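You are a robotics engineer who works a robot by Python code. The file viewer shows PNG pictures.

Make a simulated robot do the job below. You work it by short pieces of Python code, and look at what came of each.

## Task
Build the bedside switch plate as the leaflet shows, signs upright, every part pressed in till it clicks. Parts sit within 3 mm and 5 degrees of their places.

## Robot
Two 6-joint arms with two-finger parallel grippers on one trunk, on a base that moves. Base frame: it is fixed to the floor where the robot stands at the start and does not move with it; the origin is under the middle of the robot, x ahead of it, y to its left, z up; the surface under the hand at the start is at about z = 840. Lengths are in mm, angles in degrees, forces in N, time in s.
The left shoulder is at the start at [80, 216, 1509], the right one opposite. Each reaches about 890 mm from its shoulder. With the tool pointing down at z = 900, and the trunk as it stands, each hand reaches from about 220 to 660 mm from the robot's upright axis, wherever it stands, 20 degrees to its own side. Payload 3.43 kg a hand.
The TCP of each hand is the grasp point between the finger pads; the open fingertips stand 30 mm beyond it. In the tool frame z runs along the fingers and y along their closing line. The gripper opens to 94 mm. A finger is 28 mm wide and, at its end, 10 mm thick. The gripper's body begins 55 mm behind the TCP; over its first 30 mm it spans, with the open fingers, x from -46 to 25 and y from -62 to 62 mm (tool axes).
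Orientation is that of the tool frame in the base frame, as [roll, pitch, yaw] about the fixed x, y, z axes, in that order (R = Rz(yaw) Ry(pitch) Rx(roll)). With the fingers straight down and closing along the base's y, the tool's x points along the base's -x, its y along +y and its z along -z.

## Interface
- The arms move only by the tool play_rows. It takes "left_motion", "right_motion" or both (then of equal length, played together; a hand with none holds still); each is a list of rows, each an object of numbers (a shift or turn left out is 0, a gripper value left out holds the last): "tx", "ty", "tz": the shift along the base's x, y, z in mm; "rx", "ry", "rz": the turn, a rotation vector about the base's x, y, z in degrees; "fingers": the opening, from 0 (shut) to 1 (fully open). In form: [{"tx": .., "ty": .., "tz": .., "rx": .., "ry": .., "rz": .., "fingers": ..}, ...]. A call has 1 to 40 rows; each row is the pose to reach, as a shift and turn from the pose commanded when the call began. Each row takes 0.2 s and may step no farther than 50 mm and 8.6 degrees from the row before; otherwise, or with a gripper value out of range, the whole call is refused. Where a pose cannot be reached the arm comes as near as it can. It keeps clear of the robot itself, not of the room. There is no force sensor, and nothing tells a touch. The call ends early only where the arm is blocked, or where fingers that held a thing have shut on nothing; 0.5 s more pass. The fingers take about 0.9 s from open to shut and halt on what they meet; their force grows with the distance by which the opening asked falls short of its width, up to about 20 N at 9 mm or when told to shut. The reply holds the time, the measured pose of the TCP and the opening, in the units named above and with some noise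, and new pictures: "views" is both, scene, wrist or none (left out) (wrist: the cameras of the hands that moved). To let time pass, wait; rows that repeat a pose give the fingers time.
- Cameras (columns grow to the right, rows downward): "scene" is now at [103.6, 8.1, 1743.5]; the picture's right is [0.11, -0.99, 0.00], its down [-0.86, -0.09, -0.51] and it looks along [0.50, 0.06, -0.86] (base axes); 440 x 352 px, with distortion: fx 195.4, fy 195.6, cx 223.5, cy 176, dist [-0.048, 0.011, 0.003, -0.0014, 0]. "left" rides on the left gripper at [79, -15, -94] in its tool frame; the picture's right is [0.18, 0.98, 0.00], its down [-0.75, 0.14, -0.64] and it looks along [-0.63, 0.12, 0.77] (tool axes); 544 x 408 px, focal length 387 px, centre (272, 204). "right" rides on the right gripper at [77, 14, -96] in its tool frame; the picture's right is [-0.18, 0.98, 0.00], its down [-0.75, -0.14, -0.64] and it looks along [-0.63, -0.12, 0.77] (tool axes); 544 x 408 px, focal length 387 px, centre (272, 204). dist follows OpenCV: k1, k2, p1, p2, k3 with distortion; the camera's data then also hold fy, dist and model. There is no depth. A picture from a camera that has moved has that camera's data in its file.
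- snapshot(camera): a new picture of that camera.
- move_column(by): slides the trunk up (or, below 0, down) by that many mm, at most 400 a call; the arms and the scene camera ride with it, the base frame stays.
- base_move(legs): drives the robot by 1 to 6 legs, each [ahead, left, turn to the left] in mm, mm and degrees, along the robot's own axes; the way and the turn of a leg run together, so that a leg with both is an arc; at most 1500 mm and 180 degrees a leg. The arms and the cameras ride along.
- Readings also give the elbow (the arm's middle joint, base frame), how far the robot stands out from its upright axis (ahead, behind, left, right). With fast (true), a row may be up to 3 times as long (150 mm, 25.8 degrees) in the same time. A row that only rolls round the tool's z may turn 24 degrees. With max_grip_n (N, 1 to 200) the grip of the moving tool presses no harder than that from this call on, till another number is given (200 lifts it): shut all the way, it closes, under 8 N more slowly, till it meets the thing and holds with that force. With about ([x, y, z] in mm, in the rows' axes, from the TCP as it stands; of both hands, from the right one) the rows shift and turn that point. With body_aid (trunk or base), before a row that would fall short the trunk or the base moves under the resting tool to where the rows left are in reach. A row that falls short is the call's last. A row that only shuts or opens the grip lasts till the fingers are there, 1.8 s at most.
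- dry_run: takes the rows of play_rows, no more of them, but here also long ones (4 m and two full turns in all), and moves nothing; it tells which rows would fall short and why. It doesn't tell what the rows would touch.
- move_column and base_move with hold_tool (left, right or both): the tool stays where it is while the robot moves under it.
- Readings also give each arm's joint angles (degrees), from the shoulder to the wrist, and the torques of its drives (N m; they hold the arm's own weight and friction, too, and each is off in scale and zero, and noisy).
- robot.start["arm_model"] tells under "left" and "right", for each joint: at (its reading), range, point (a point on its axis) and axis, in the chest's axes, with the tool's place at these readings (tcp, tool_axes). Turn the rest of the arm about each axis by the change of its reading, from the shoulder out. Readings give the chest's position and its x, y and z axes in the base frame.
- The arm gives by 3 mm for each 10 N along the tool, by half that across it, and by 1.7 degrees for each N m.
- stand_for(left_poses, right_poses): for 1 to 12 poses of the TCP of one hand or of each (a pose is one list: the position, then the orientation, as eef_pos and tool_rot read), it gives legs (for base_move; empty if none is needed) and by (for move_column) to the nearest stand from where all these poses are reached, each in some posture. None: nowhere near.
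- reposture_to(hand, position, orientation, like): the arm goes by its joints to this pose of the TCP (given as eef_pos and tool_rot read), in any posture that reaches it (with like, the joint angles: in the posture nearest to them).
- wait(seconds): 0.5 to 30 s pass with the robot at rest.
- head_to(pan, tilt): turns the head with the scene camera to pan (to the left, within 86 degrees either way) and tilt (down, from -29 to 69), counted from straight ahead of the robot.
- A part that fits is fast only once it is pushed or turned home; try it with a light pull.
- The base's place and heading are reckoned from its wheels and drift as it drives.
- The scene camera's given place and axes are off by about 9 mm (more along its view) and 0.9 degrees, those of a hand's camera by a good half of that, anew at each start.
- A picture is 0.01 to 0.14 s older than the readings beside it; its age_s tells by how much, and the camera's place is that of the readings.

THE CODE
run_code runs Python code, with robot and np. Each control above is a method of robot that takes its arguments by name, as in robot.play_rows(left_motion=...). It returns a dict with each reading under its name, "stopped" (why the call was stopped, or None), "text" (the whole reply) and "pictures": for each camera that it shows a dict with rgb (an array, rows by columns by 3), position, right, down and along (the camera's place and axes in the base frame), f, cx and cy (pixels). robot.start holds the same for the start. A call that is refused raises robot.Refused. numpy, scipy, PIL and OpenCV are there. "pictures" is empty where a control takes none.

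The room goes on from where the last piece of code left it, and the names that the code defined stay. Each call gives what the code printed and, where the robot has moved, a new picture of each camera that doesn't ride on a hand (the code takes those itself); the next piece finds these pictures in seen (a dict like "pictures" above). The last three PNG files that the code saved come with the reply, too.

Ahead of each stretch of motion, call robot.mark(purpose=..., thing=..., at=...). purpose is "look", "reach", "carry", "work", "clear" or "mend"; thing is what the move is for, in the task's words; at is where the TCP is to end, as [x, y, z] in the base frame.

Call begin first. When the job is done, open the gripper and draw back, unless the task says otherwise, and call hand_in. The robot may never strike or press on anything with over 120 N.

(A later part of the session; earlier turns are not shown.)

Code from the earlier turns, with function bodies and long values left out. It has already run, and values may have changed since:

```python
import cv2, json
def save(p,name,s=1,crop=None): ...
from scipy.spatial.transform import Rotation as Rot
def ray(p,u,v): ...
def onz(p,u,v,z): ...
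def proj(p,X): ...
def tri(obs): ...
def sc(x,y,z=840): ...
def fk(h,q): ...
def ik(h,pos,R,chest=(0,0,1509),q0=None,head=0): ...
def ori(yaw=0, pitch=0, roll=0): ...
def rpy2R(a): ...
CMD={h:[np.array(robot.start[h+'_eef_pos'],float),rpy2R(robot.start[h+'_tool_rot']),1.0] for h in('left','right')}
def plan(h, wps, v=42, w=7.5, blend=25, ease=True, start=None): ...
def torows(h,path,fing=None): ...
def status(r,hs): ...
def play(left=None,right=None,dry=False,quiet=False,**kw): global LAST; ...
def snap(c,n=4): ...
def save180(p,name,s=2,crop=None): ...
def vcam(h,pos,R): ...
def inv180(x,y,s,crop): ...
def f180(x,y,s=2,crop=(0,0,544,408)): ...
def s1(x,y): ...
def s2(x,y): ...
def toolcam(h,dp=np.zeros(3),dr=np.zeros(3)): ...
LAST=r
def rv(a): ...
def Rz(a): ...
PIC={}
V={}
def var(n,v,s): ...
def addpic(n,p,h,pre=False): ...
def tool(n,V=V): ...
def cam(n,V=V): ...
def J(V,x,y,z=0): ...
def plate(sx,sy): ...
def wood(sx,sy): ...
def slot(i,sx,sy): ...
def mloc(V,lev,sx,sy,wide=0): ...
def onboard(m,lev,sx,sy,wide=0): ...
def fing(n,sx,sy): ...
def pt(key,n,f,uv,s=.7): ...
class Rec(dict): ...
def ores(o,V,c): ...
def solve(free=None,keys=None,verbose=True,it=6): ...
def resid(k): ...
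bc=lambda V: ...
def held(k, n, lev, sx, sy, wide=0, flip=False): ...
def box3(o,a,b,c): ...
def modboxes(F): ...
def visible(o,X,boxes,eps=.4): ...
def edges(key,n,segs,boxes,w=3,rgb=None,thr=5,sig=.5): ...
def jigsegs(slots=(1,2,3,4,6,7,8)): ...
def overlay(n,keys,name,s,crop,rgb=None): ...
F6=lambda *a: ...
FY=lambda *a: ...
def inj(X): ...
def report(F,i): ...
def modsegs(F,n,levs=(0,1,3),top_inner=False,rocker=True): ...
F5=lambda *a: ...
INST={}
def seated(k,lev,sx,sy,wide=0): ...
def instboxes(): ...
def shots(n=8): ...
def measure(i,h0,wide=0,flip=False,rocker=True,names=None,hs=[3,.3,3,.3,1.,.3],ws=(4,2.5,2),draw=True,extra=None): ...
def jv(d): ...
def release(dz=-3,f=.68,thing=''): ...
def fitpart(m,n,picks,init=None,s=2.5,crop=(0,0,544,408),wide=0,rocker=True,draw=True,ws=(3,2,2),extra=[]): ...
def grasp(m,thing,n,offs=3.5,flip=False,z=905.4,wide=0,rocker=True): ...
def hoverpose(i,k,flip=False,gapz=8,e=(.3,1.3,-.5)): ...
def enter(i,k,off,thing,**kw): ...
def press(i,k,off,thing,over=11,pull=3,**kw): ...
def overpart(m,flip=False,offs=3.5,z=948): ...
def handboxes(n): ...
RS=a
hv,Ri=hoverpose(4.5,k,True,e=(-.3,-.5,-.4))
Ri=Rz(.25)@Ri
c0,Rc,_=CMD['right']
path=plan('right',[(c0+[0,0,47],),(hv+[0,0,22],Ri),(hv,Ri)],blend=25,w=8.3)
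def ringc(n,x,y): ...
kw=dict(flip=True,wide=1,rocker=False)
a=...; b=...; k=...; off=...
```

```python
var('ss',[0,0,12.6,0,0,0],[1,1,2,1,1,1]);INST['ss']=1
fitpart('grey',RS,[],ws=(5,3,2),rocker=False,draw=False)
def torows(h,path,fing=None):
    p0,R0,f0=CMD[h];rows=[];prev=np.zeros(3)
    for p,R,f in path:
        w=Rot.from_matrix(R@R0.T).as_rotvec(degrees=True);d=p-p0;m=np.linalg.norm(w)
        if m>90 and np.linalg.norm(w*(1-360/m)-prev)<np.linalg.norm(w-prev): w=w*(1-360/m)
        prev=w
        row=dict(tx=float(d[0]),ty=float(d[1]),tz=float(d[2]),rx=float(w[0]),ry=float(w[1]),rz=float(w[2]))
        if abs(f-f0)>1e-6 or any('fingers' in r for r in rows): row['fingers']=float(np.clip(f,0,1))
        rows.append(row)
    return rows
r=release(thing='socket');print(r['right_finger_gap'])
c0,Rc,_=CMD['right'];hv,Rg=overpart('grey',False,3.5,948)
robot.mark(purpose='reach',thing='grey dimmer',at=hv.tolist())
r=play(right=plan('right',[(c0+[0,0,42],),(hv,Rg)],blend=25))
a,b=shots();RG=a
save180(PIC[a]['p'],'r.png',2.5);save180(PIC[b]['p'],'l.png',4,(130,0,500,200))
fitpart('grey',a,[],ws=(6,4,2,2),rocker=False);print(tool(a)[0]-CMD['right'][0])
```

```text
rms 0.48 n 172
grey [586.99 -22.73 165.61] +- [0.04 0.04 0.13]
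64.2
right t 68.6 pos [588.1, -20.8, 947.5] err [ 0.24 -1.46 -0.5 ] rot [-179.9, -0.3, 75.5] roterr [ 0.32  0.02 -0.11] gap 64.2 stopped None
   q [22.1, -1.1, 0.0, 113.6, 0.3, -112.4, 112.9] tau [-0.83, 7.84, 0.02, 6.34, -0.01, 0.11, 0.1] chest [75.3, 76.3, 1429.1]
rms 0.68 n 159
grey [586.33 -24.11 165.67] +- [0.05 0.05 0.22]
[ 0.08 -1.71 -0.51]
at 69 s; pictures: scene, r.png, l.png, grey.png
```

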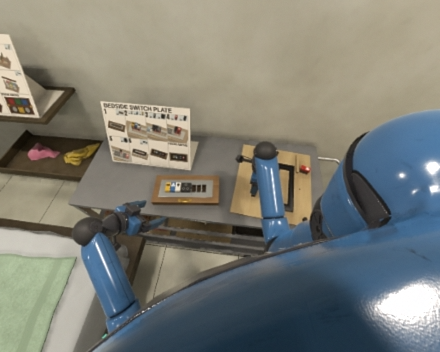

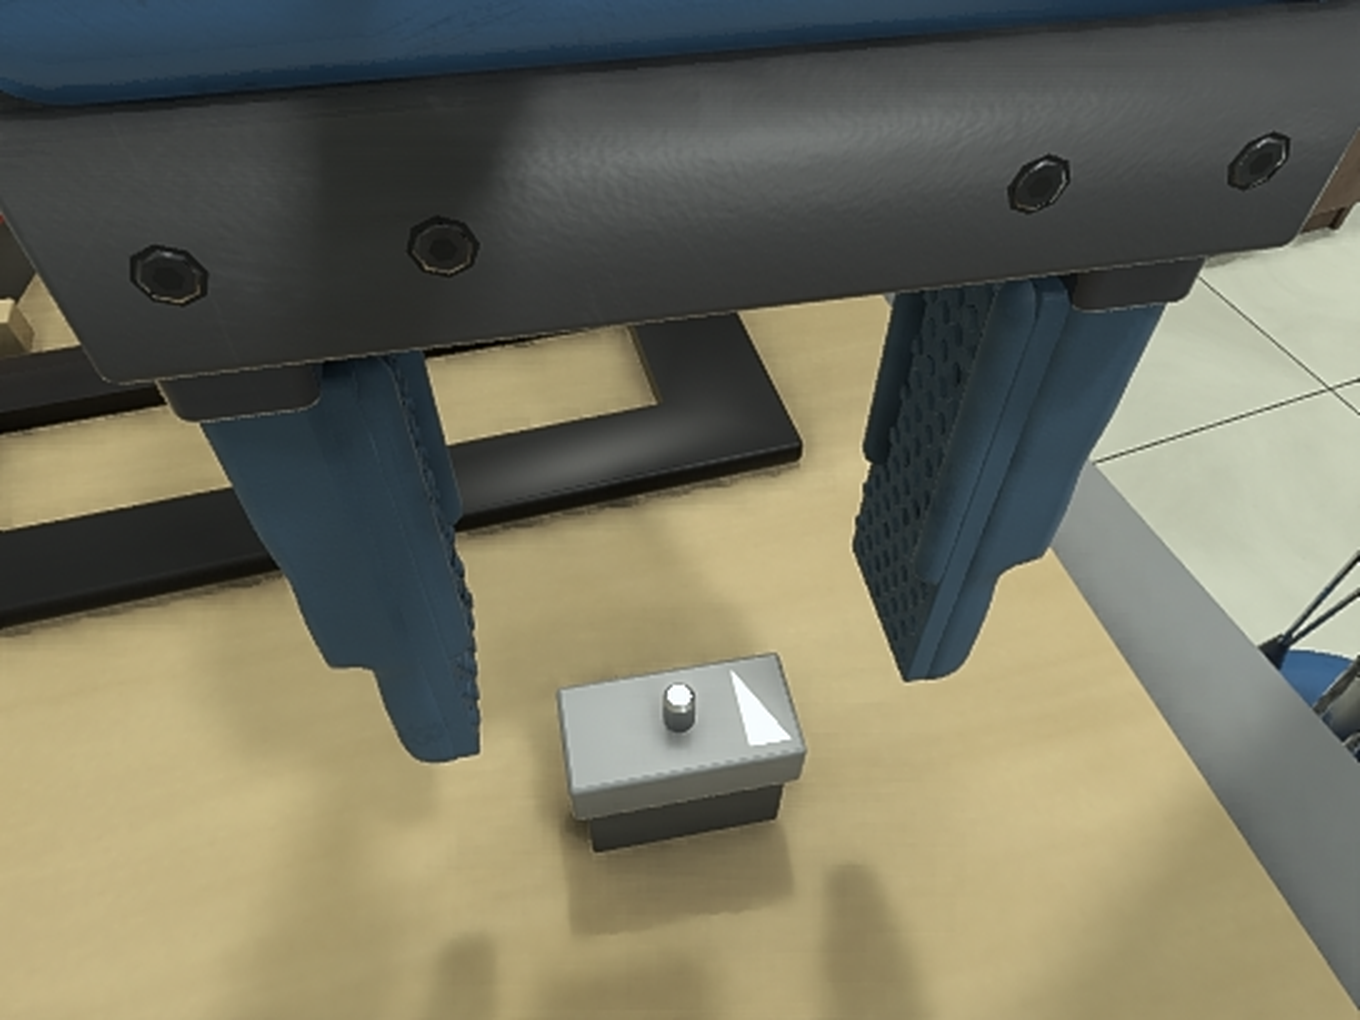

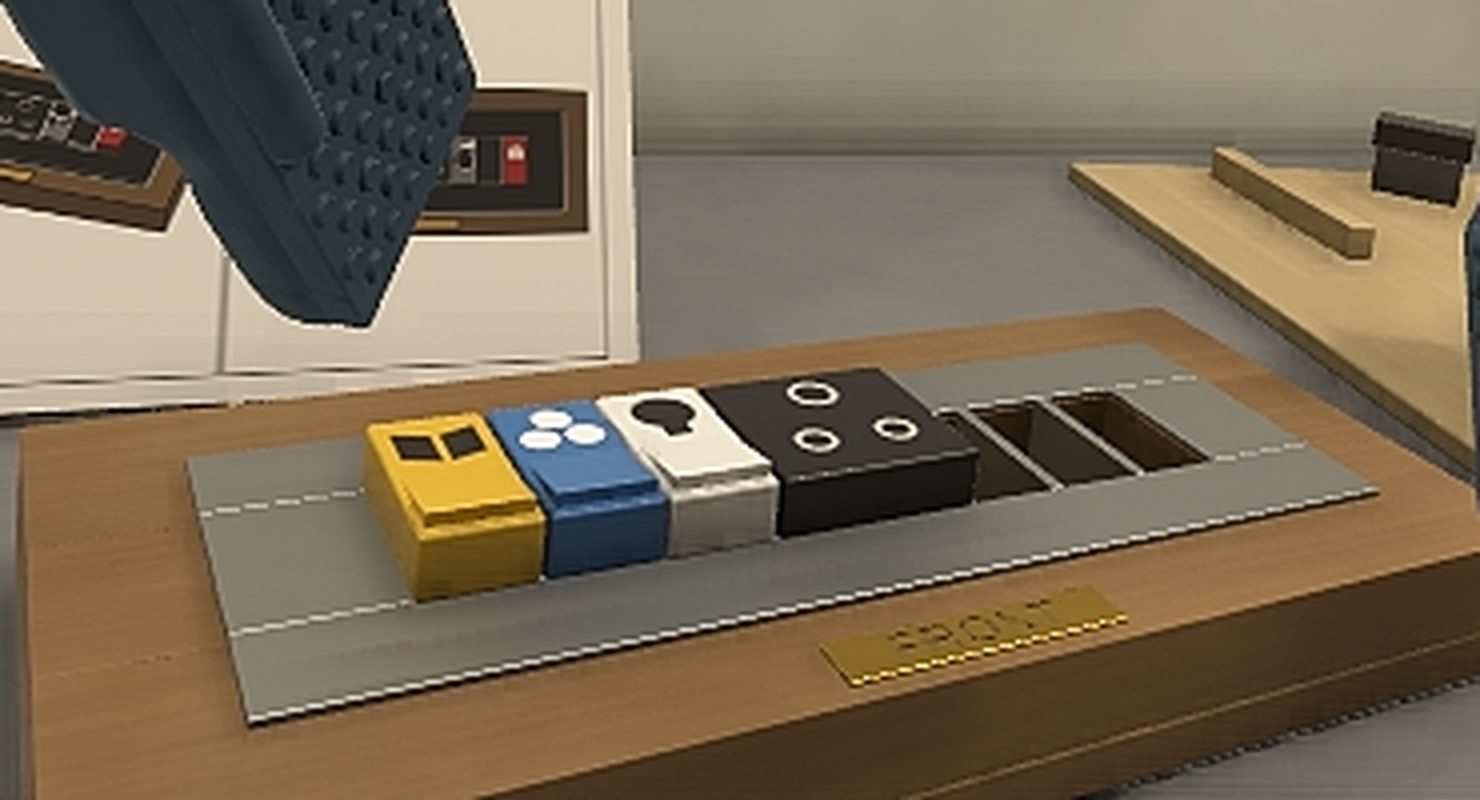

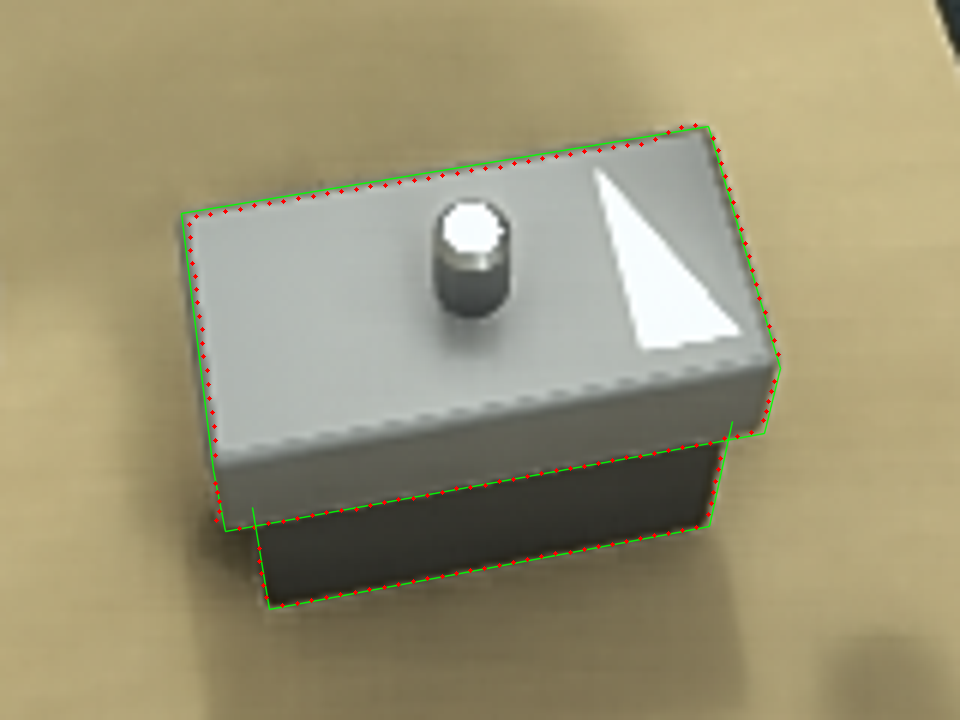

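```python
k=grasp('grey','grey dimmer',a,offs=3.7,z=905.0,rocker=False)
assert abs(LAST['right_finger_gap']-44)<1.5 and abs(V[k][0]+3.7)<1.4
hv,Ri=hoverpose(6,k,False,e=(-.3,.2,-.4));print(hv)
c0,Rc,_=CMD['right'];p1=c0+[0,0,48];p2=hv+[0,0,19]
path=plan('right',[(p1,ori(-98)),((p1+p2)/2,ori(-3)),(p2,Ri),(hv,Ri)],blend=15,w=8.4)
r=play(right=path,dry=True)
assert 'every row is in reach' in r['text']
robot.mark(purpose='carry',thing='grey dimmer',at=hv.tolist())
r=play(right=path)
a,b,k,off=measure(6,V[k],rocker=False,hs=[1,.3,1,.2,.3,.2])
```

```text
right t 71.1 pos [586.8, -19.6, 905.2] err [-0.38 -0.44  0.2 ] rot [-179.9, -0.2, 75.5] roterr [ 0.22  0.05 -0.17] gap 44.1 stopped None
   q [22.0, -2.6, 0.0, 107.3, 0.2, -104.8, 112.9] tau [-0.36, 7.19, 0.13, 6.22, 0.11, 0.11, 0.04] chest [75.2, 76.3, 1429.1]
rms 0.56 n 166
hR30 [-3.32  0.13 21.12 -0.27 -0.25 -0.31] +- [0.16 0.09 0.24 0.19 0.2  0.19]
[585.19 252.04 939.78]
26 rows every row is in reach
right t 76.7 pos [586.8, 252.1, 940.4] err [1.61 0.06 0.62] rot [-179.9, 0.2, -87.9] roterr [ 0.2  -0.09 -0.1 ] gap 44.1 stopped None
   q [-13.6, 17.8, 0.0, 87.9, 0.1, -105.5, -48.0] tau [0.01, 12.87, 0.17, 6.87, 0.1, 0.0, 0.08] chest [75.5, 76.4, 1429.1]
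R31 held [-3.37  0.24 21.22 -0.08 -0.12 -0.17] e [ 0.07  0.79 -0.72  0.08  0.12 -0.07] [-0.17  0.19  0.25  0.05  0.09 -0.04] tool-cmd [ 0.99  1.24 -0.07]
bottom off [1.06 1.38 8.27] top off [ 1.19  1.14 42.35] yaw -0.19
at 77 s; pictures: scene, r.png, l.png
```

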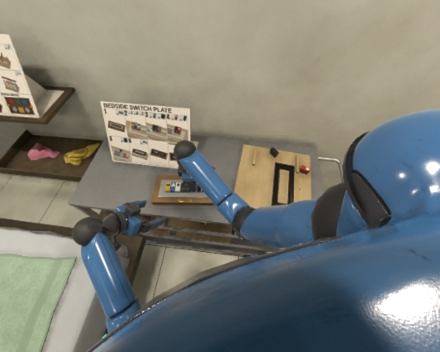

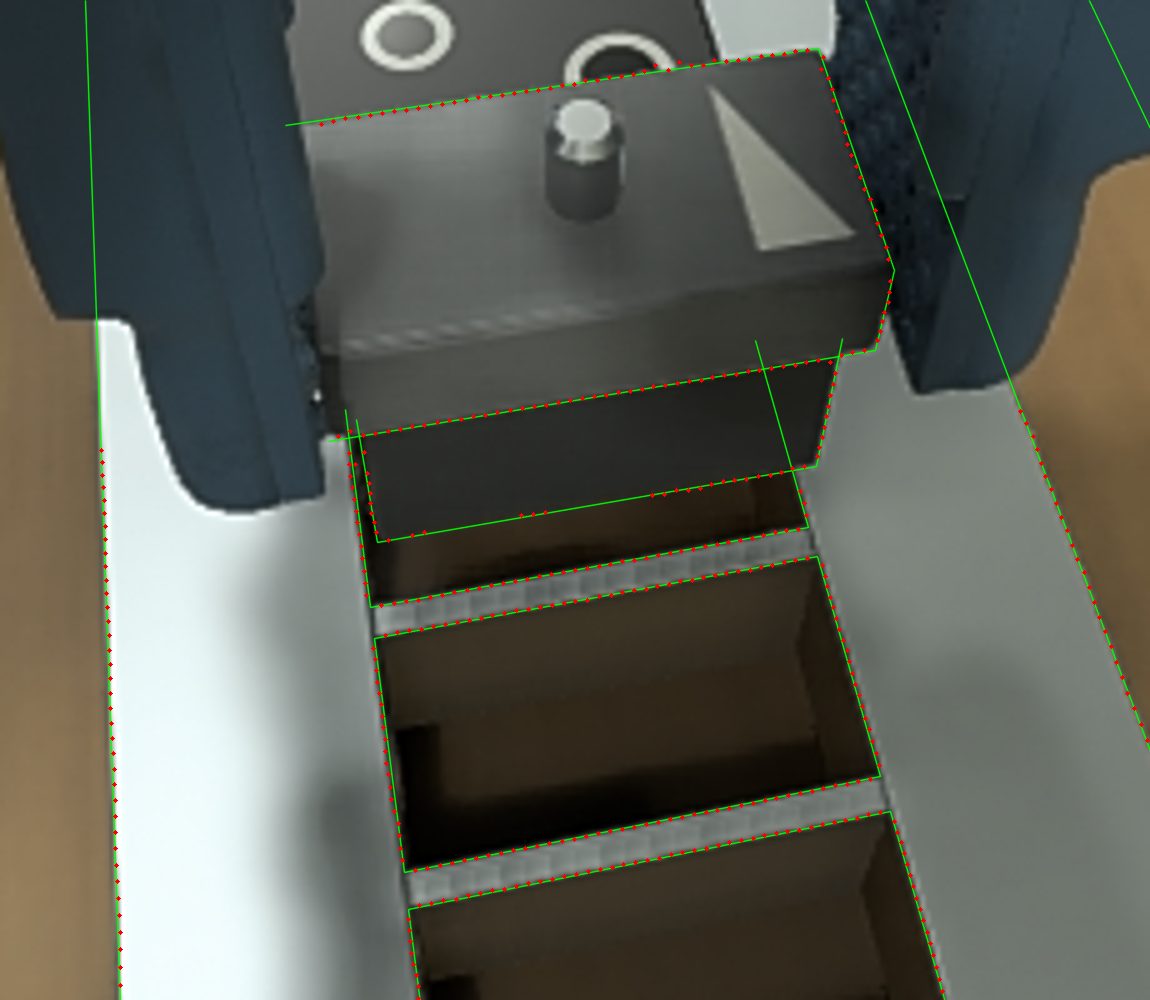

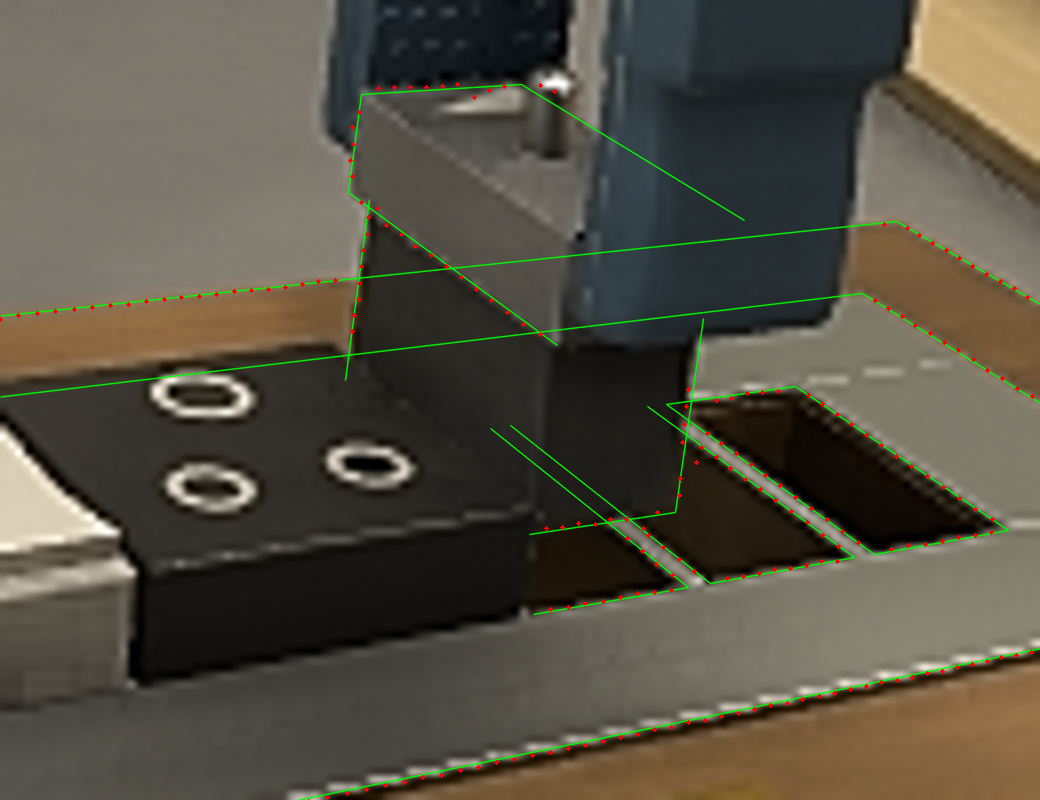

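```python
off=np.array([1.0,1.2,8.27])
kw=dict(rocker=False)
a,b,k,off=enter(6,k,off,'grey dimmer',**kw)
if off[2]<-3 and abs(V[k][4])<1.5: a,b,k,off=press(6,k,off,'grey dimmer',**kw)
```

```text
right t 78.0 pos [584.4, 251.0, 927.7] err [0.06 0.15 0.69] rot [-179.9, 0.3, -87.9] roterr [ 0.3  -0.09 -0.1 ] gap 44.1 stopped None
   q [-13.5, 17.1, 0.0, 86.5, 0.2, -103.4, -48.0] tau [0.17, 12.73, 0.12, 6.37, -0.2, -0.2, 0.05] chest [75.3, 76.6, 1429.1]
R32 held [-3.34  0.31 21.15  0.04 -0.01  0.1 ] e [ 0.13  0.79 -0.71  0.12  0.06 -0.07] [-0.24  0.21  0.42  0.06  0.12 -0.06] tool-cmd [0.25 0.59 0.  ]
bottom off [-0.52 -0.33 -4.35] top off [-0.51 -0.6  29.73] yaw -0.44
right t 79.7 pos [584.8, 251.5, 910.6] err [ 0.13  0.37 11.63] rot [-179.7, 0.2, -88.1] roterr [ 0.21 -0.29 -0.3 ] gap 43.9 stopped None
   q [-13.5, 17.3, 0.0, 82.8, 0.1, -99.8, -48.0] tau [-0.81, 5.16, 0.01, 0.88, 0.32, 0.63, 0.06] chest [71.8, 74.0, 1428.6]
R33 held [-3.03  0.4  20.52 -0.11  0.04  0.11] e [ 0.39  0.08 -0.83  0.09  0.06 -0.01] [ 0.16  0.22  0.09 -0.02  0.09 -0.02] tool-cmd [ 0.09  0.95 10.67]
bottom off [ -0.28  -0.12 -21.11] top off [-0.33 -0.32 12.97] yaw -0.53
right t 80.5 pos [585.0, 251.6, 910.7] err [ 0.33  0.47 -1.94] rot [-179.9, 0.1, -88.1] roterr [ 0.1 -0.1 -0.3] gap 43.9 stopped None
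   q [-13.6, 16.9, 0.0, 83.9, 0.0, -100.6, -47.9] tau [0.46, 16.25, -0.02, 8.12, 0.08, -0.21, -0.01] chest [78.0, 77.8, 1427.0]
R34 held [-3.02  0.35 20.52 -0.13  0.21  0.12] e [-0.28  0.19  0.01  0.08  0.1  -0.01] [ 0.22  0.22  0.01 -0.03  0.05 -0.04] tool-cmd [ 0.25  1.13 -2.94]
bottom off [ -0.27  -0.22 -21.06] top off [-0.19 -0.21 13.02] yaw -0.53
at 81 s; pictures: scene, r.png, l.png
```

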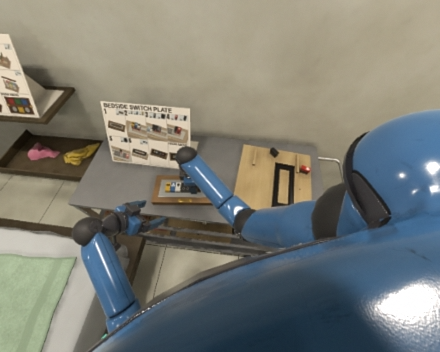

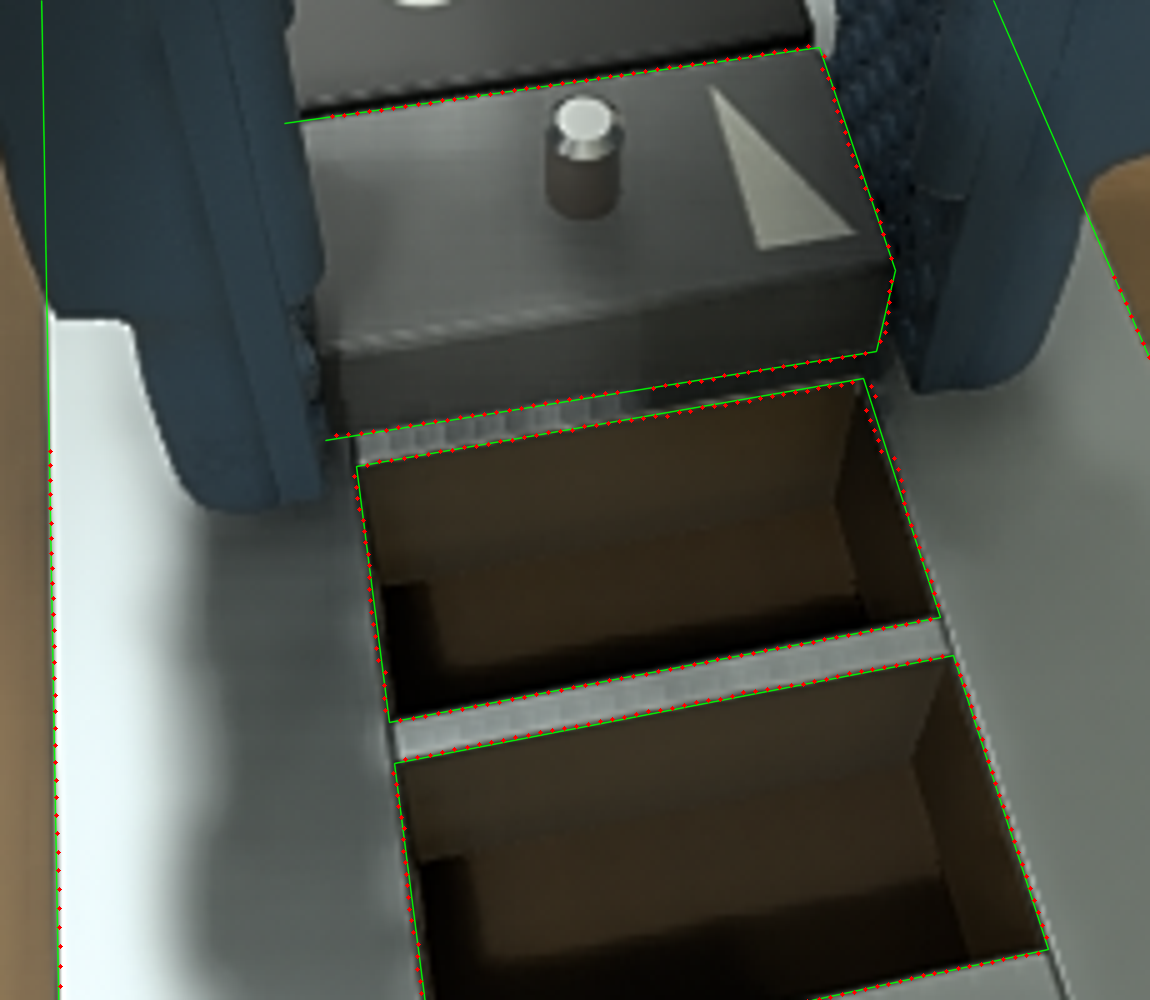

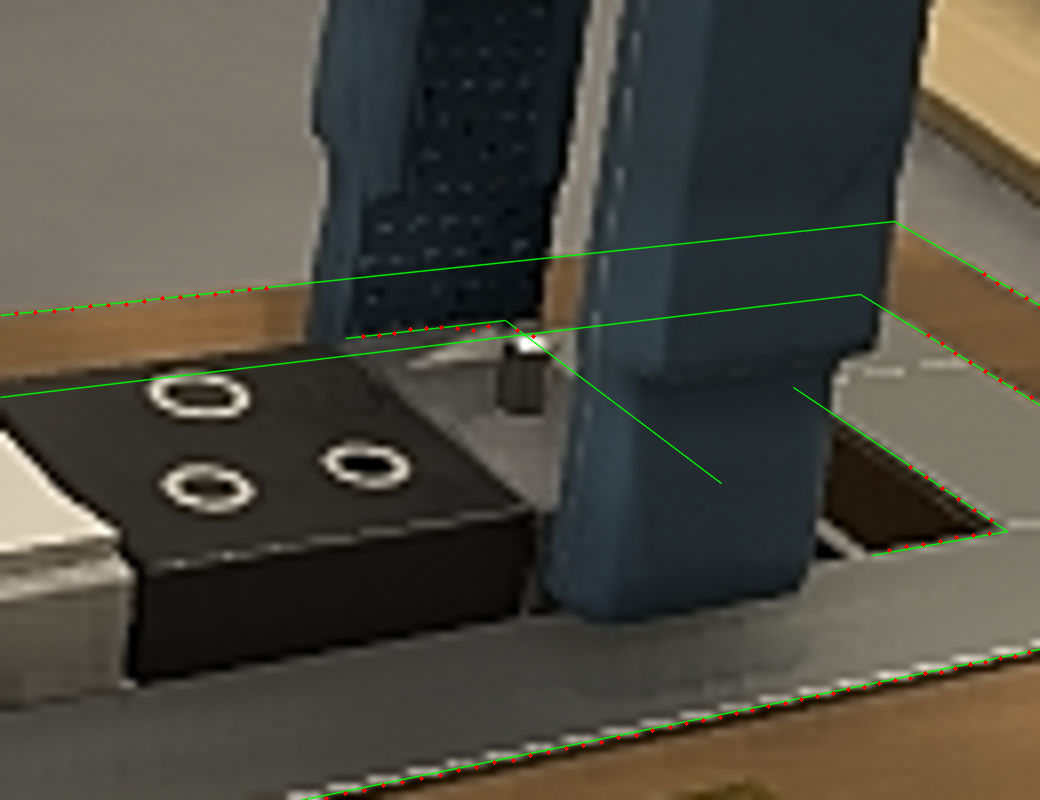

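```python
var('sg',[0,-1.5*V['jd'][5],12.6,0,0,0],[1,1,2,1,1,1]);INST['sg']=0
print('wall',onz(cam('R3'),*f180(563,257),843),onz(cam('R3'),*f180(915,812),843))
hv,Rg=overpart('black',True,3.5,948)
c0,Rc,_=CMD['right']
r=play(right=plan('right',[(c0+[0,0,42],),(hv,Rg)],blend=20,w=8.4),dry=True)
assert 'every row is in reach' in r['text']
r=release(thing='grey dimmer');print(r['right_finger_gap'])
c0,Rc,_=CMD['right']
robot.mark(purpose='reach',thing='black blank',at=hv.tolist())
r=play(right=plan('right',[(c0+[0,0,45],),(hv,Rg)],blend=20,w=8.4))
a,b=shots();RK=a
save180(PIC[a]['p'],'r.png',2.5);save180(PIC[b]['p'],'l.png',4,(130,0,500,200))
fitpart('black',a,[],ws=(6,4,2,2),rocker=False);print(tool(a)[0]-CMD['right'][0])
```

```text
wall [938.39 246.07 843.  ] [914.78 -71.01 843.  ]
20 rows every row is in reach
64.0
right t 85.9 pos [819.4, -138.6, 948.5] err [-0.51 -0.99  0.5 ] rot [180.0, -0.3, 129.0] roterr [ 0.23  0.19 -0.27] gap 64.0 stopped None
   q [37.4, 37.9, 0.0, 56.5, 0.1, -94.7, 43.9] tau [-0.83, 18.1, 0.16, 6.71, 0.04, -0.05, -0.01] chest [75.9, 76.2, 1427.9]
rms 0.5 n 146
black [ 817.15 -134.71   39.14] +- [0.04 0.05 0.21]
[-0.19 -0.95  0.24]
at 86 s; pictures: scene, r.png, l.png, black.png
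```

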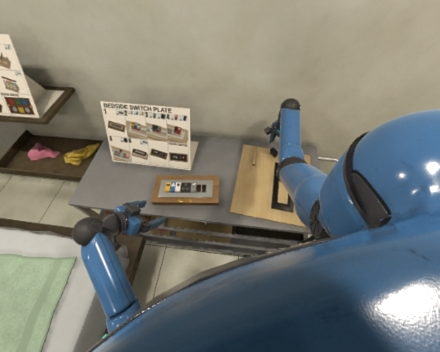

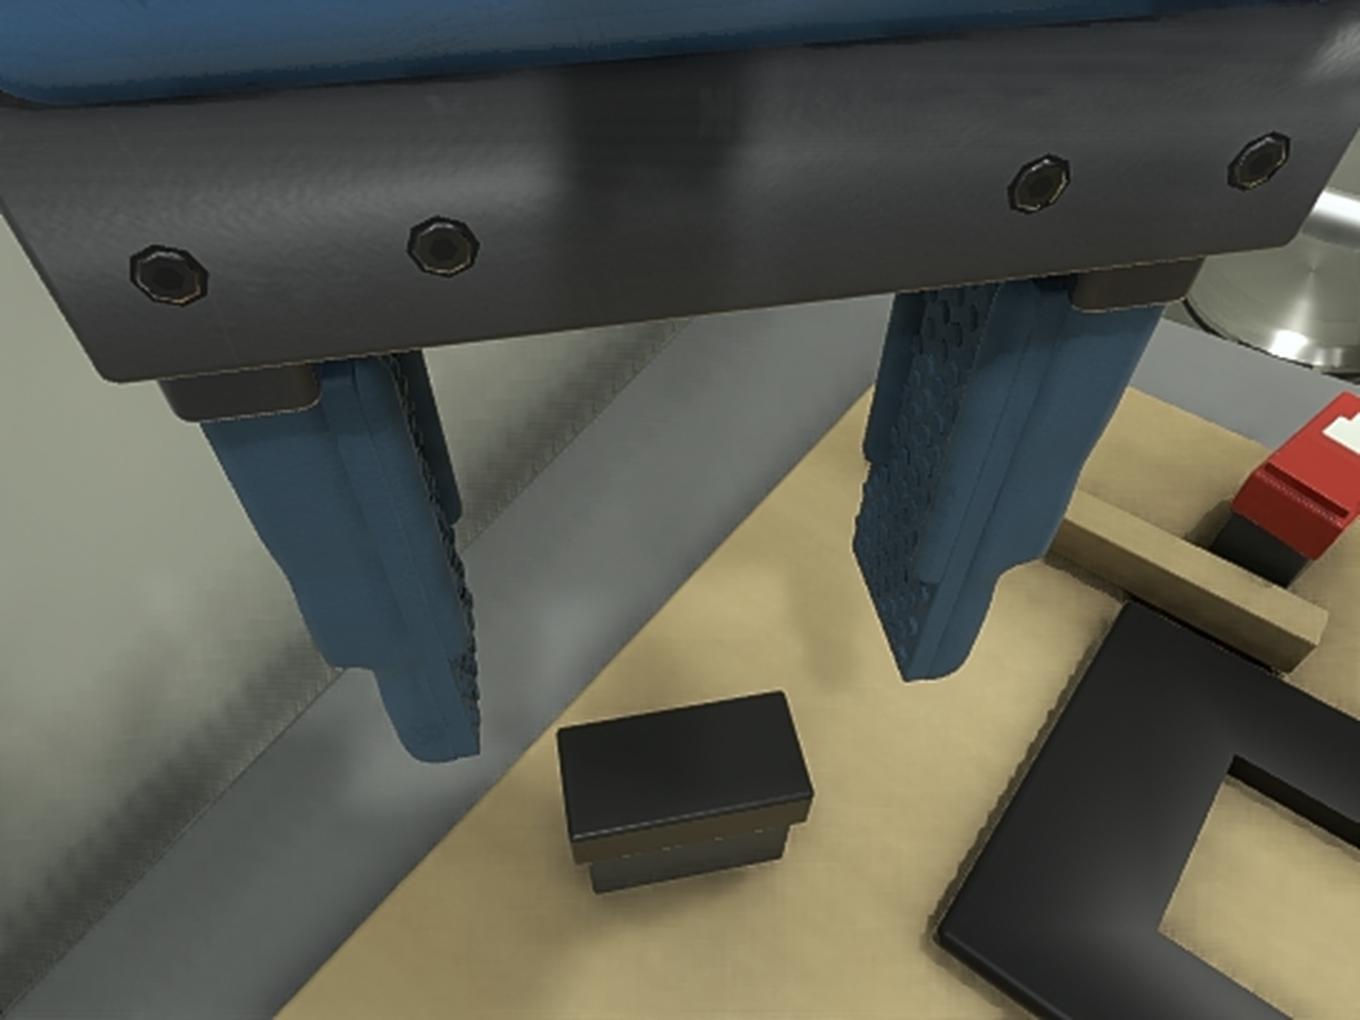

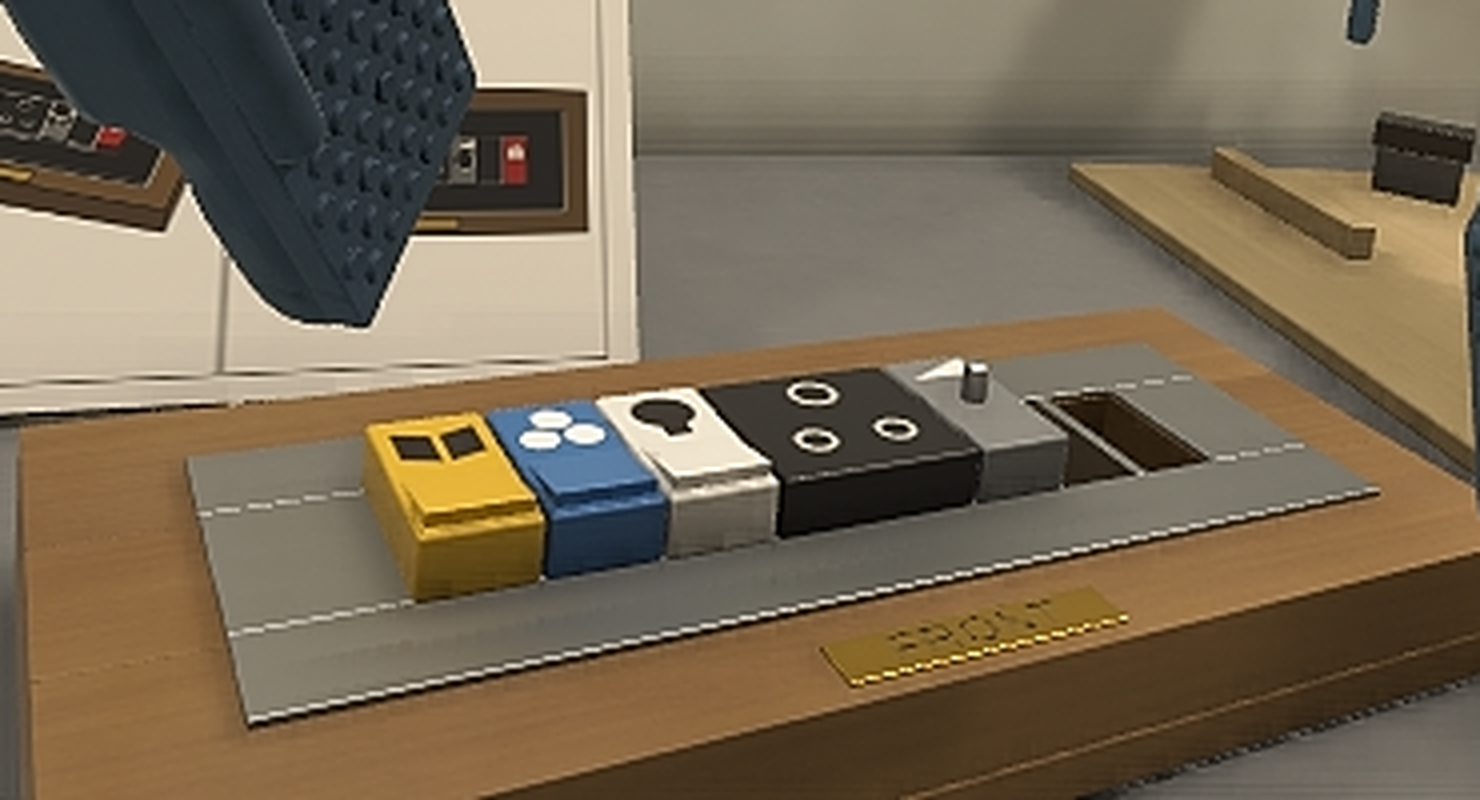

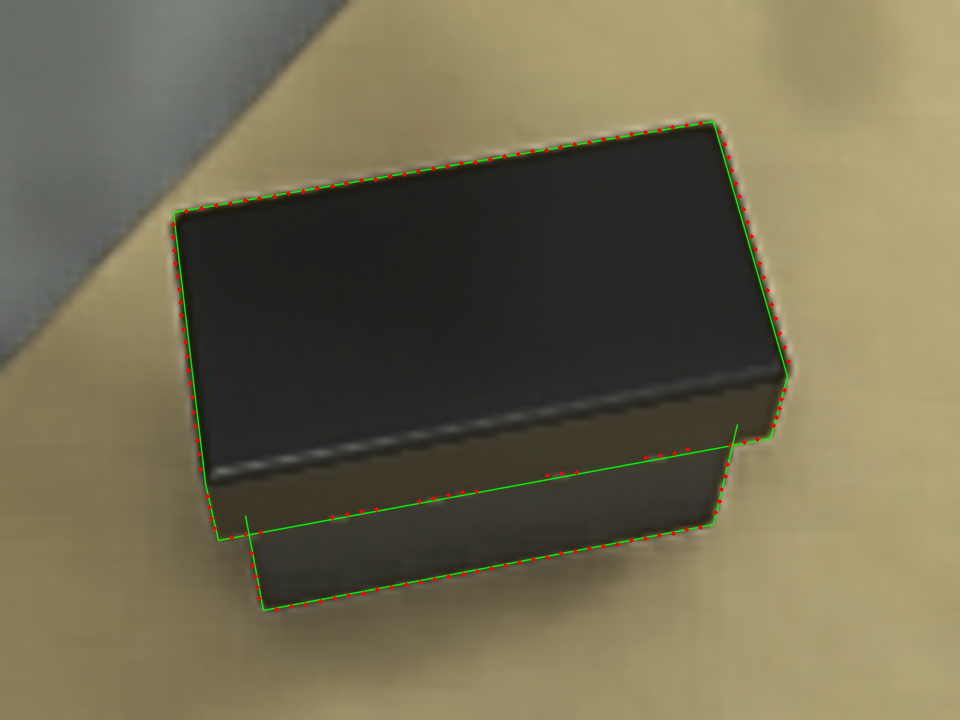

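```python
k=grasp('black','black blank',a,offs=3.6,flip=True,z=905.0,rocker=False)
assert abs(LAST['right_finger_gap']-44)<1.5 and abs(V[k][0]-3.6)<1.4
hv,Ri=hoverpose(7,k,True,e=(-.3,.2,-.3));Ri=Rz(.2)@Ri;print(hv)
c0,Rc,_=CMD['right']
path=plan('right',[(c0+[0,0,50],),(hv+[0,0,23],Ri),(hv,Ri)],blend=22,w=8.4)
robot.mark(purpose='carry',thing='black blank',at=hv.tolist())
r=play(right=path);kg=k
a,b,k,off=measure(7,V[k],flip=True,rocker=False,hs=[.7,.2,.7,.2,.2,.2])
overlay(a,['ej'+a,'eh'+a],'r.png',4,(110,0,440,280))
```

```text
right t 88.4 pos [819.4, -136.7, 903.9] err [-0.17  0.04 -1.1 ] rot [-179.8, -0.3, 129.1] roterr [ 0.11  0.34 -0.04] gap 44.1 stopped None
   q [37.2, 39.2, 0.0, 46.6, 0.0, -86.1, 43.9] tau [-0.63, 18.93, 0.06, 5.94, 0.11, 0.08, 0.04] chest [75.5, 76.3, 1427.9]
rms 0.37 n 176
hR36 [ 3.75 -0.03 22.33 -0.28  0.2   0.02] +- [0.12 0.06 0.19 0.16 0.19 0.17]
[586.04 228.42 940.9 ]
right t 91.6 pos [586.2, 229.0, 940.7] err [ 0.16  0.58 -0.2 ] rot [-179.7, 0.2, 92.6] roterr [-0.21  0.29  0.2 ] gap 44.1 stopped None
   q [-11.5, 15.5, 0.0, 91.3, 0.0, -107.2, 129.4] tau [-0.22, 12.32, 0.03, 6.69, 0.17, 0.04, -0.01] chest [76.1, 76.1, 1427.9]
R37 held [ 4.29  0.21 21.46 -0.82  0.62 -0.  ] e [-0.7   0.54 -0.39  0.05 -0.06 -0.05] [ 0.42  0.17 -0.15  0.03  0.11 -0.01] tool-cmd [-0.88  0.23 -0.48]
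bottom off [-0.03  0.76  8.7 ] top off [-0.42  0.52 42.77] yaw 0.18
at 92 s; pictures: scene, l.png, r.png
```

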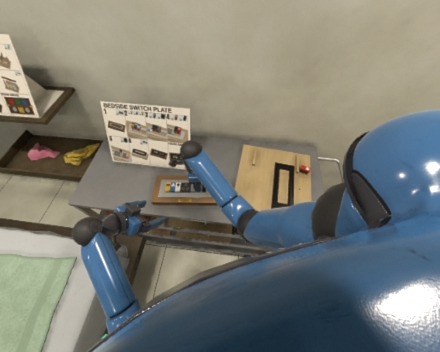

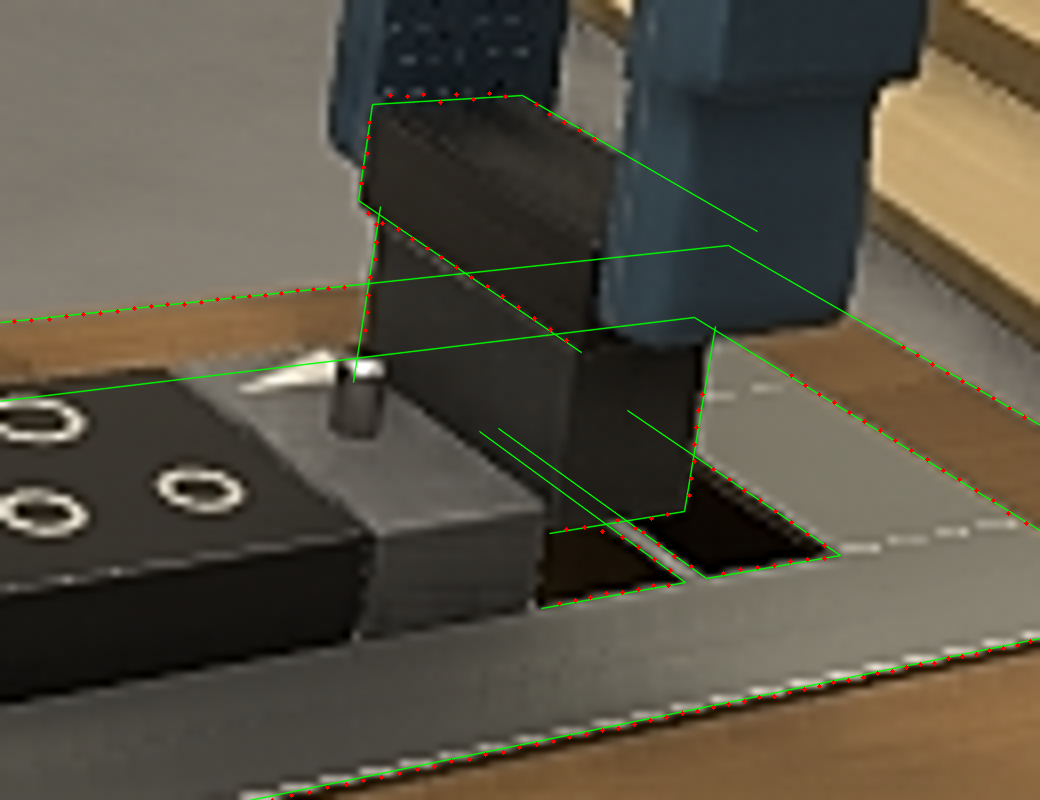

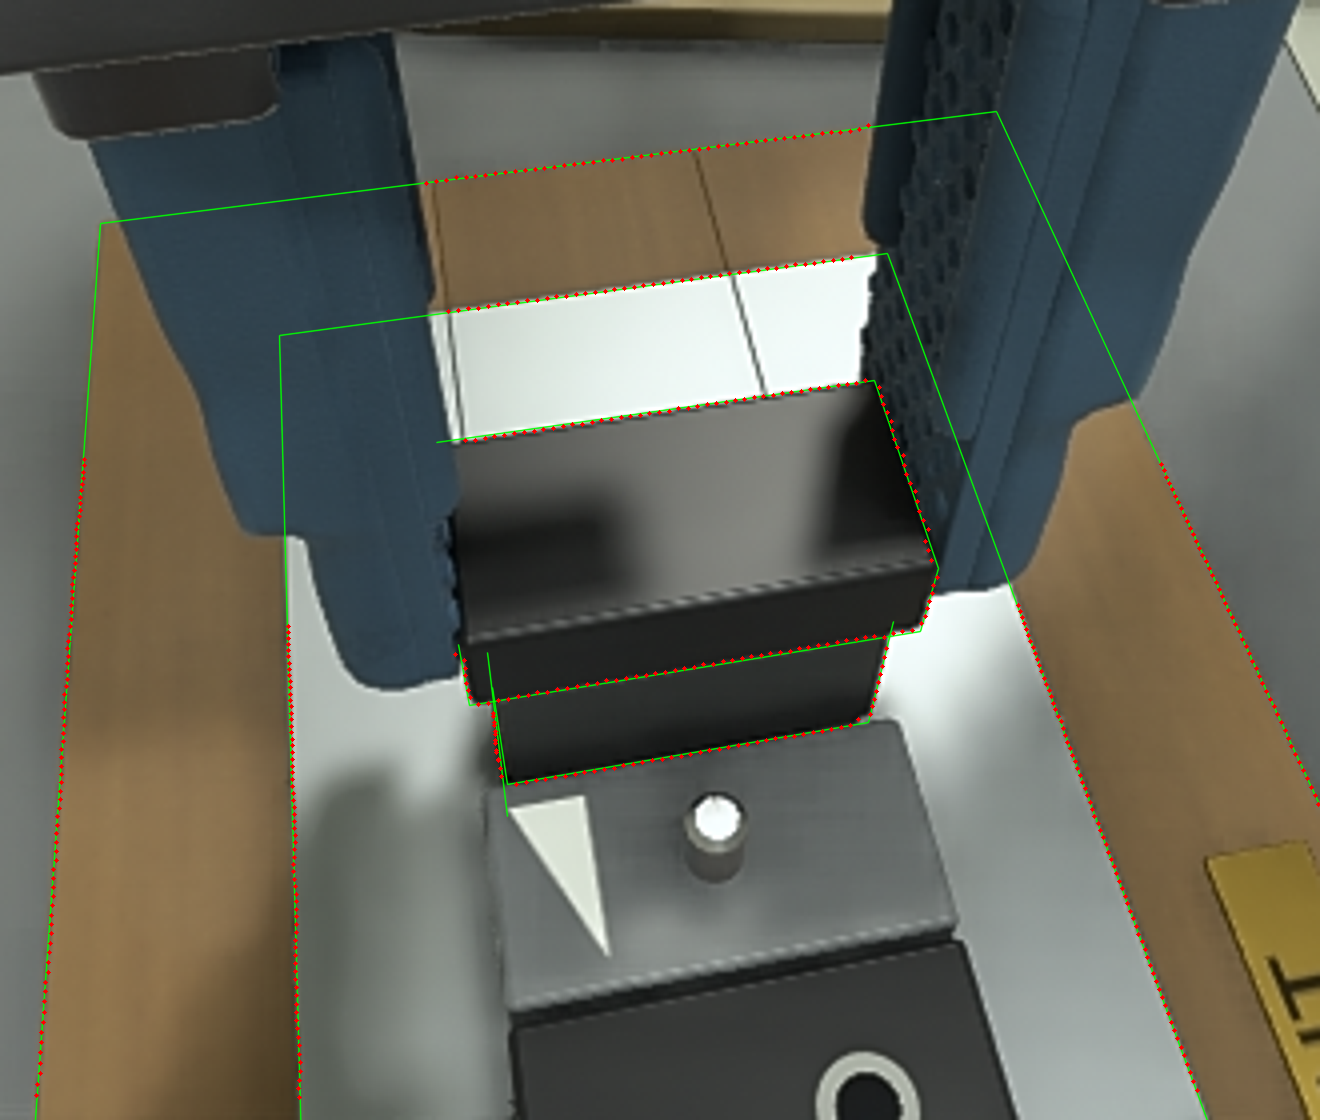

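```python
off=np.array([-.2,.5,8.6]);V[k][3:]=[-.2,.1,0]
kw=dict(rocker=False,flip=True)
a,b,k,off=enter(7,k,off,'black blank',**kw)
if off[2]<-3 and abs(V[k][4])<1.5: a,b,k,off=press(7,k,off,'black blank',**kw)
```

```text
right t 92.8 pos [587.1, 228.4, 928.1] err [0.74 0.42 0.3 ] rot [-179.7, 0.2, 92.7] roterr [-0.21  0.29  0.3 ] gap 44.1 stopped None
   q [-11.3, 15.3, 0.0, 89.4, 0.0, -105.0, 129.2] tau [-0.06, 12.99, 0.01, 6.64, 0.01, 0.07, 0.07] chest [75.5, 76.3, 1427.9]
R38 held [ 4.23  0.16 21.37 -0.29 -0.67 -0.02] e [-1.22  0.62  0.   -0.01  0.03 -0.06] [0.31 0.21 0.08 0.04 0.13 0.  ] tool-cmd [-0.13  0.25  0.35]
bottom off [ 0.53 -0.56 -3.48] top off [ 0.52 -0.02 30.6 ] yaw 0.26
right t 94.5 pos [585.9, 227.7, 910.5] err [ 0.06 -0.71 11.62] rot [179.7, -0.1, 92.5] roterr [ 0.11 -0.3   0.1 ] gap 44.0 stopped None
   q [-11.3, 15.0, 0.0, 86.2, 0.0, -101.1, 129.2] tau [-1.59, 4.01, 0.06, -0.13, 0.41, 0.99, 0.07] chest [71.9, 74.1, 1427.1]
R39 held [ 4.87  0.23 21.13 -0.3  -0.74 -0.09] e [ 0.05  0.54 -0.59  0.05  0.07  0.03] [-0.17  0.46 -0.02  0.01  0.09  0.01] tool-cmd [-0.27 -0.46 11.26]
bottom off [  0.44   0.21 -21.22] top off [ 0.12  0.53 12.86] yaw 0.3
right t 95.3 pos [586.1, 227.9, 910.5] err [ 0.26 -0.51 -2.63] rot [-179.9, 0.1, 92.6] roterr [-0.1  0.1  0.2] gap 43.8 stopped None
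   q [-11.4, 14.6, 0.0, 87.2, 0.0, -101.9, 129.2] tau [-0.14, 15.69, 0.13, 8.24, 0.06, -0.11, 0.01] chest [75.5, 76.7, 1428.7]
R40 held [ 4.81  0.2  20.89 -0.31 -0.88  0.03] e [-0.28  0.14 -0.17  0.05  0.07  0.02] [ 0.64  0.21 -0.25  0.02  0.12  0.03] tool-cmd [-0.   -0.23 -3.08]
bottom off [  0.4    0.05 -21.08] top off [ 0.25  0.61 13.  ] yaw 0.23
at 95 s; pictures: scene, r.png, l.png
```

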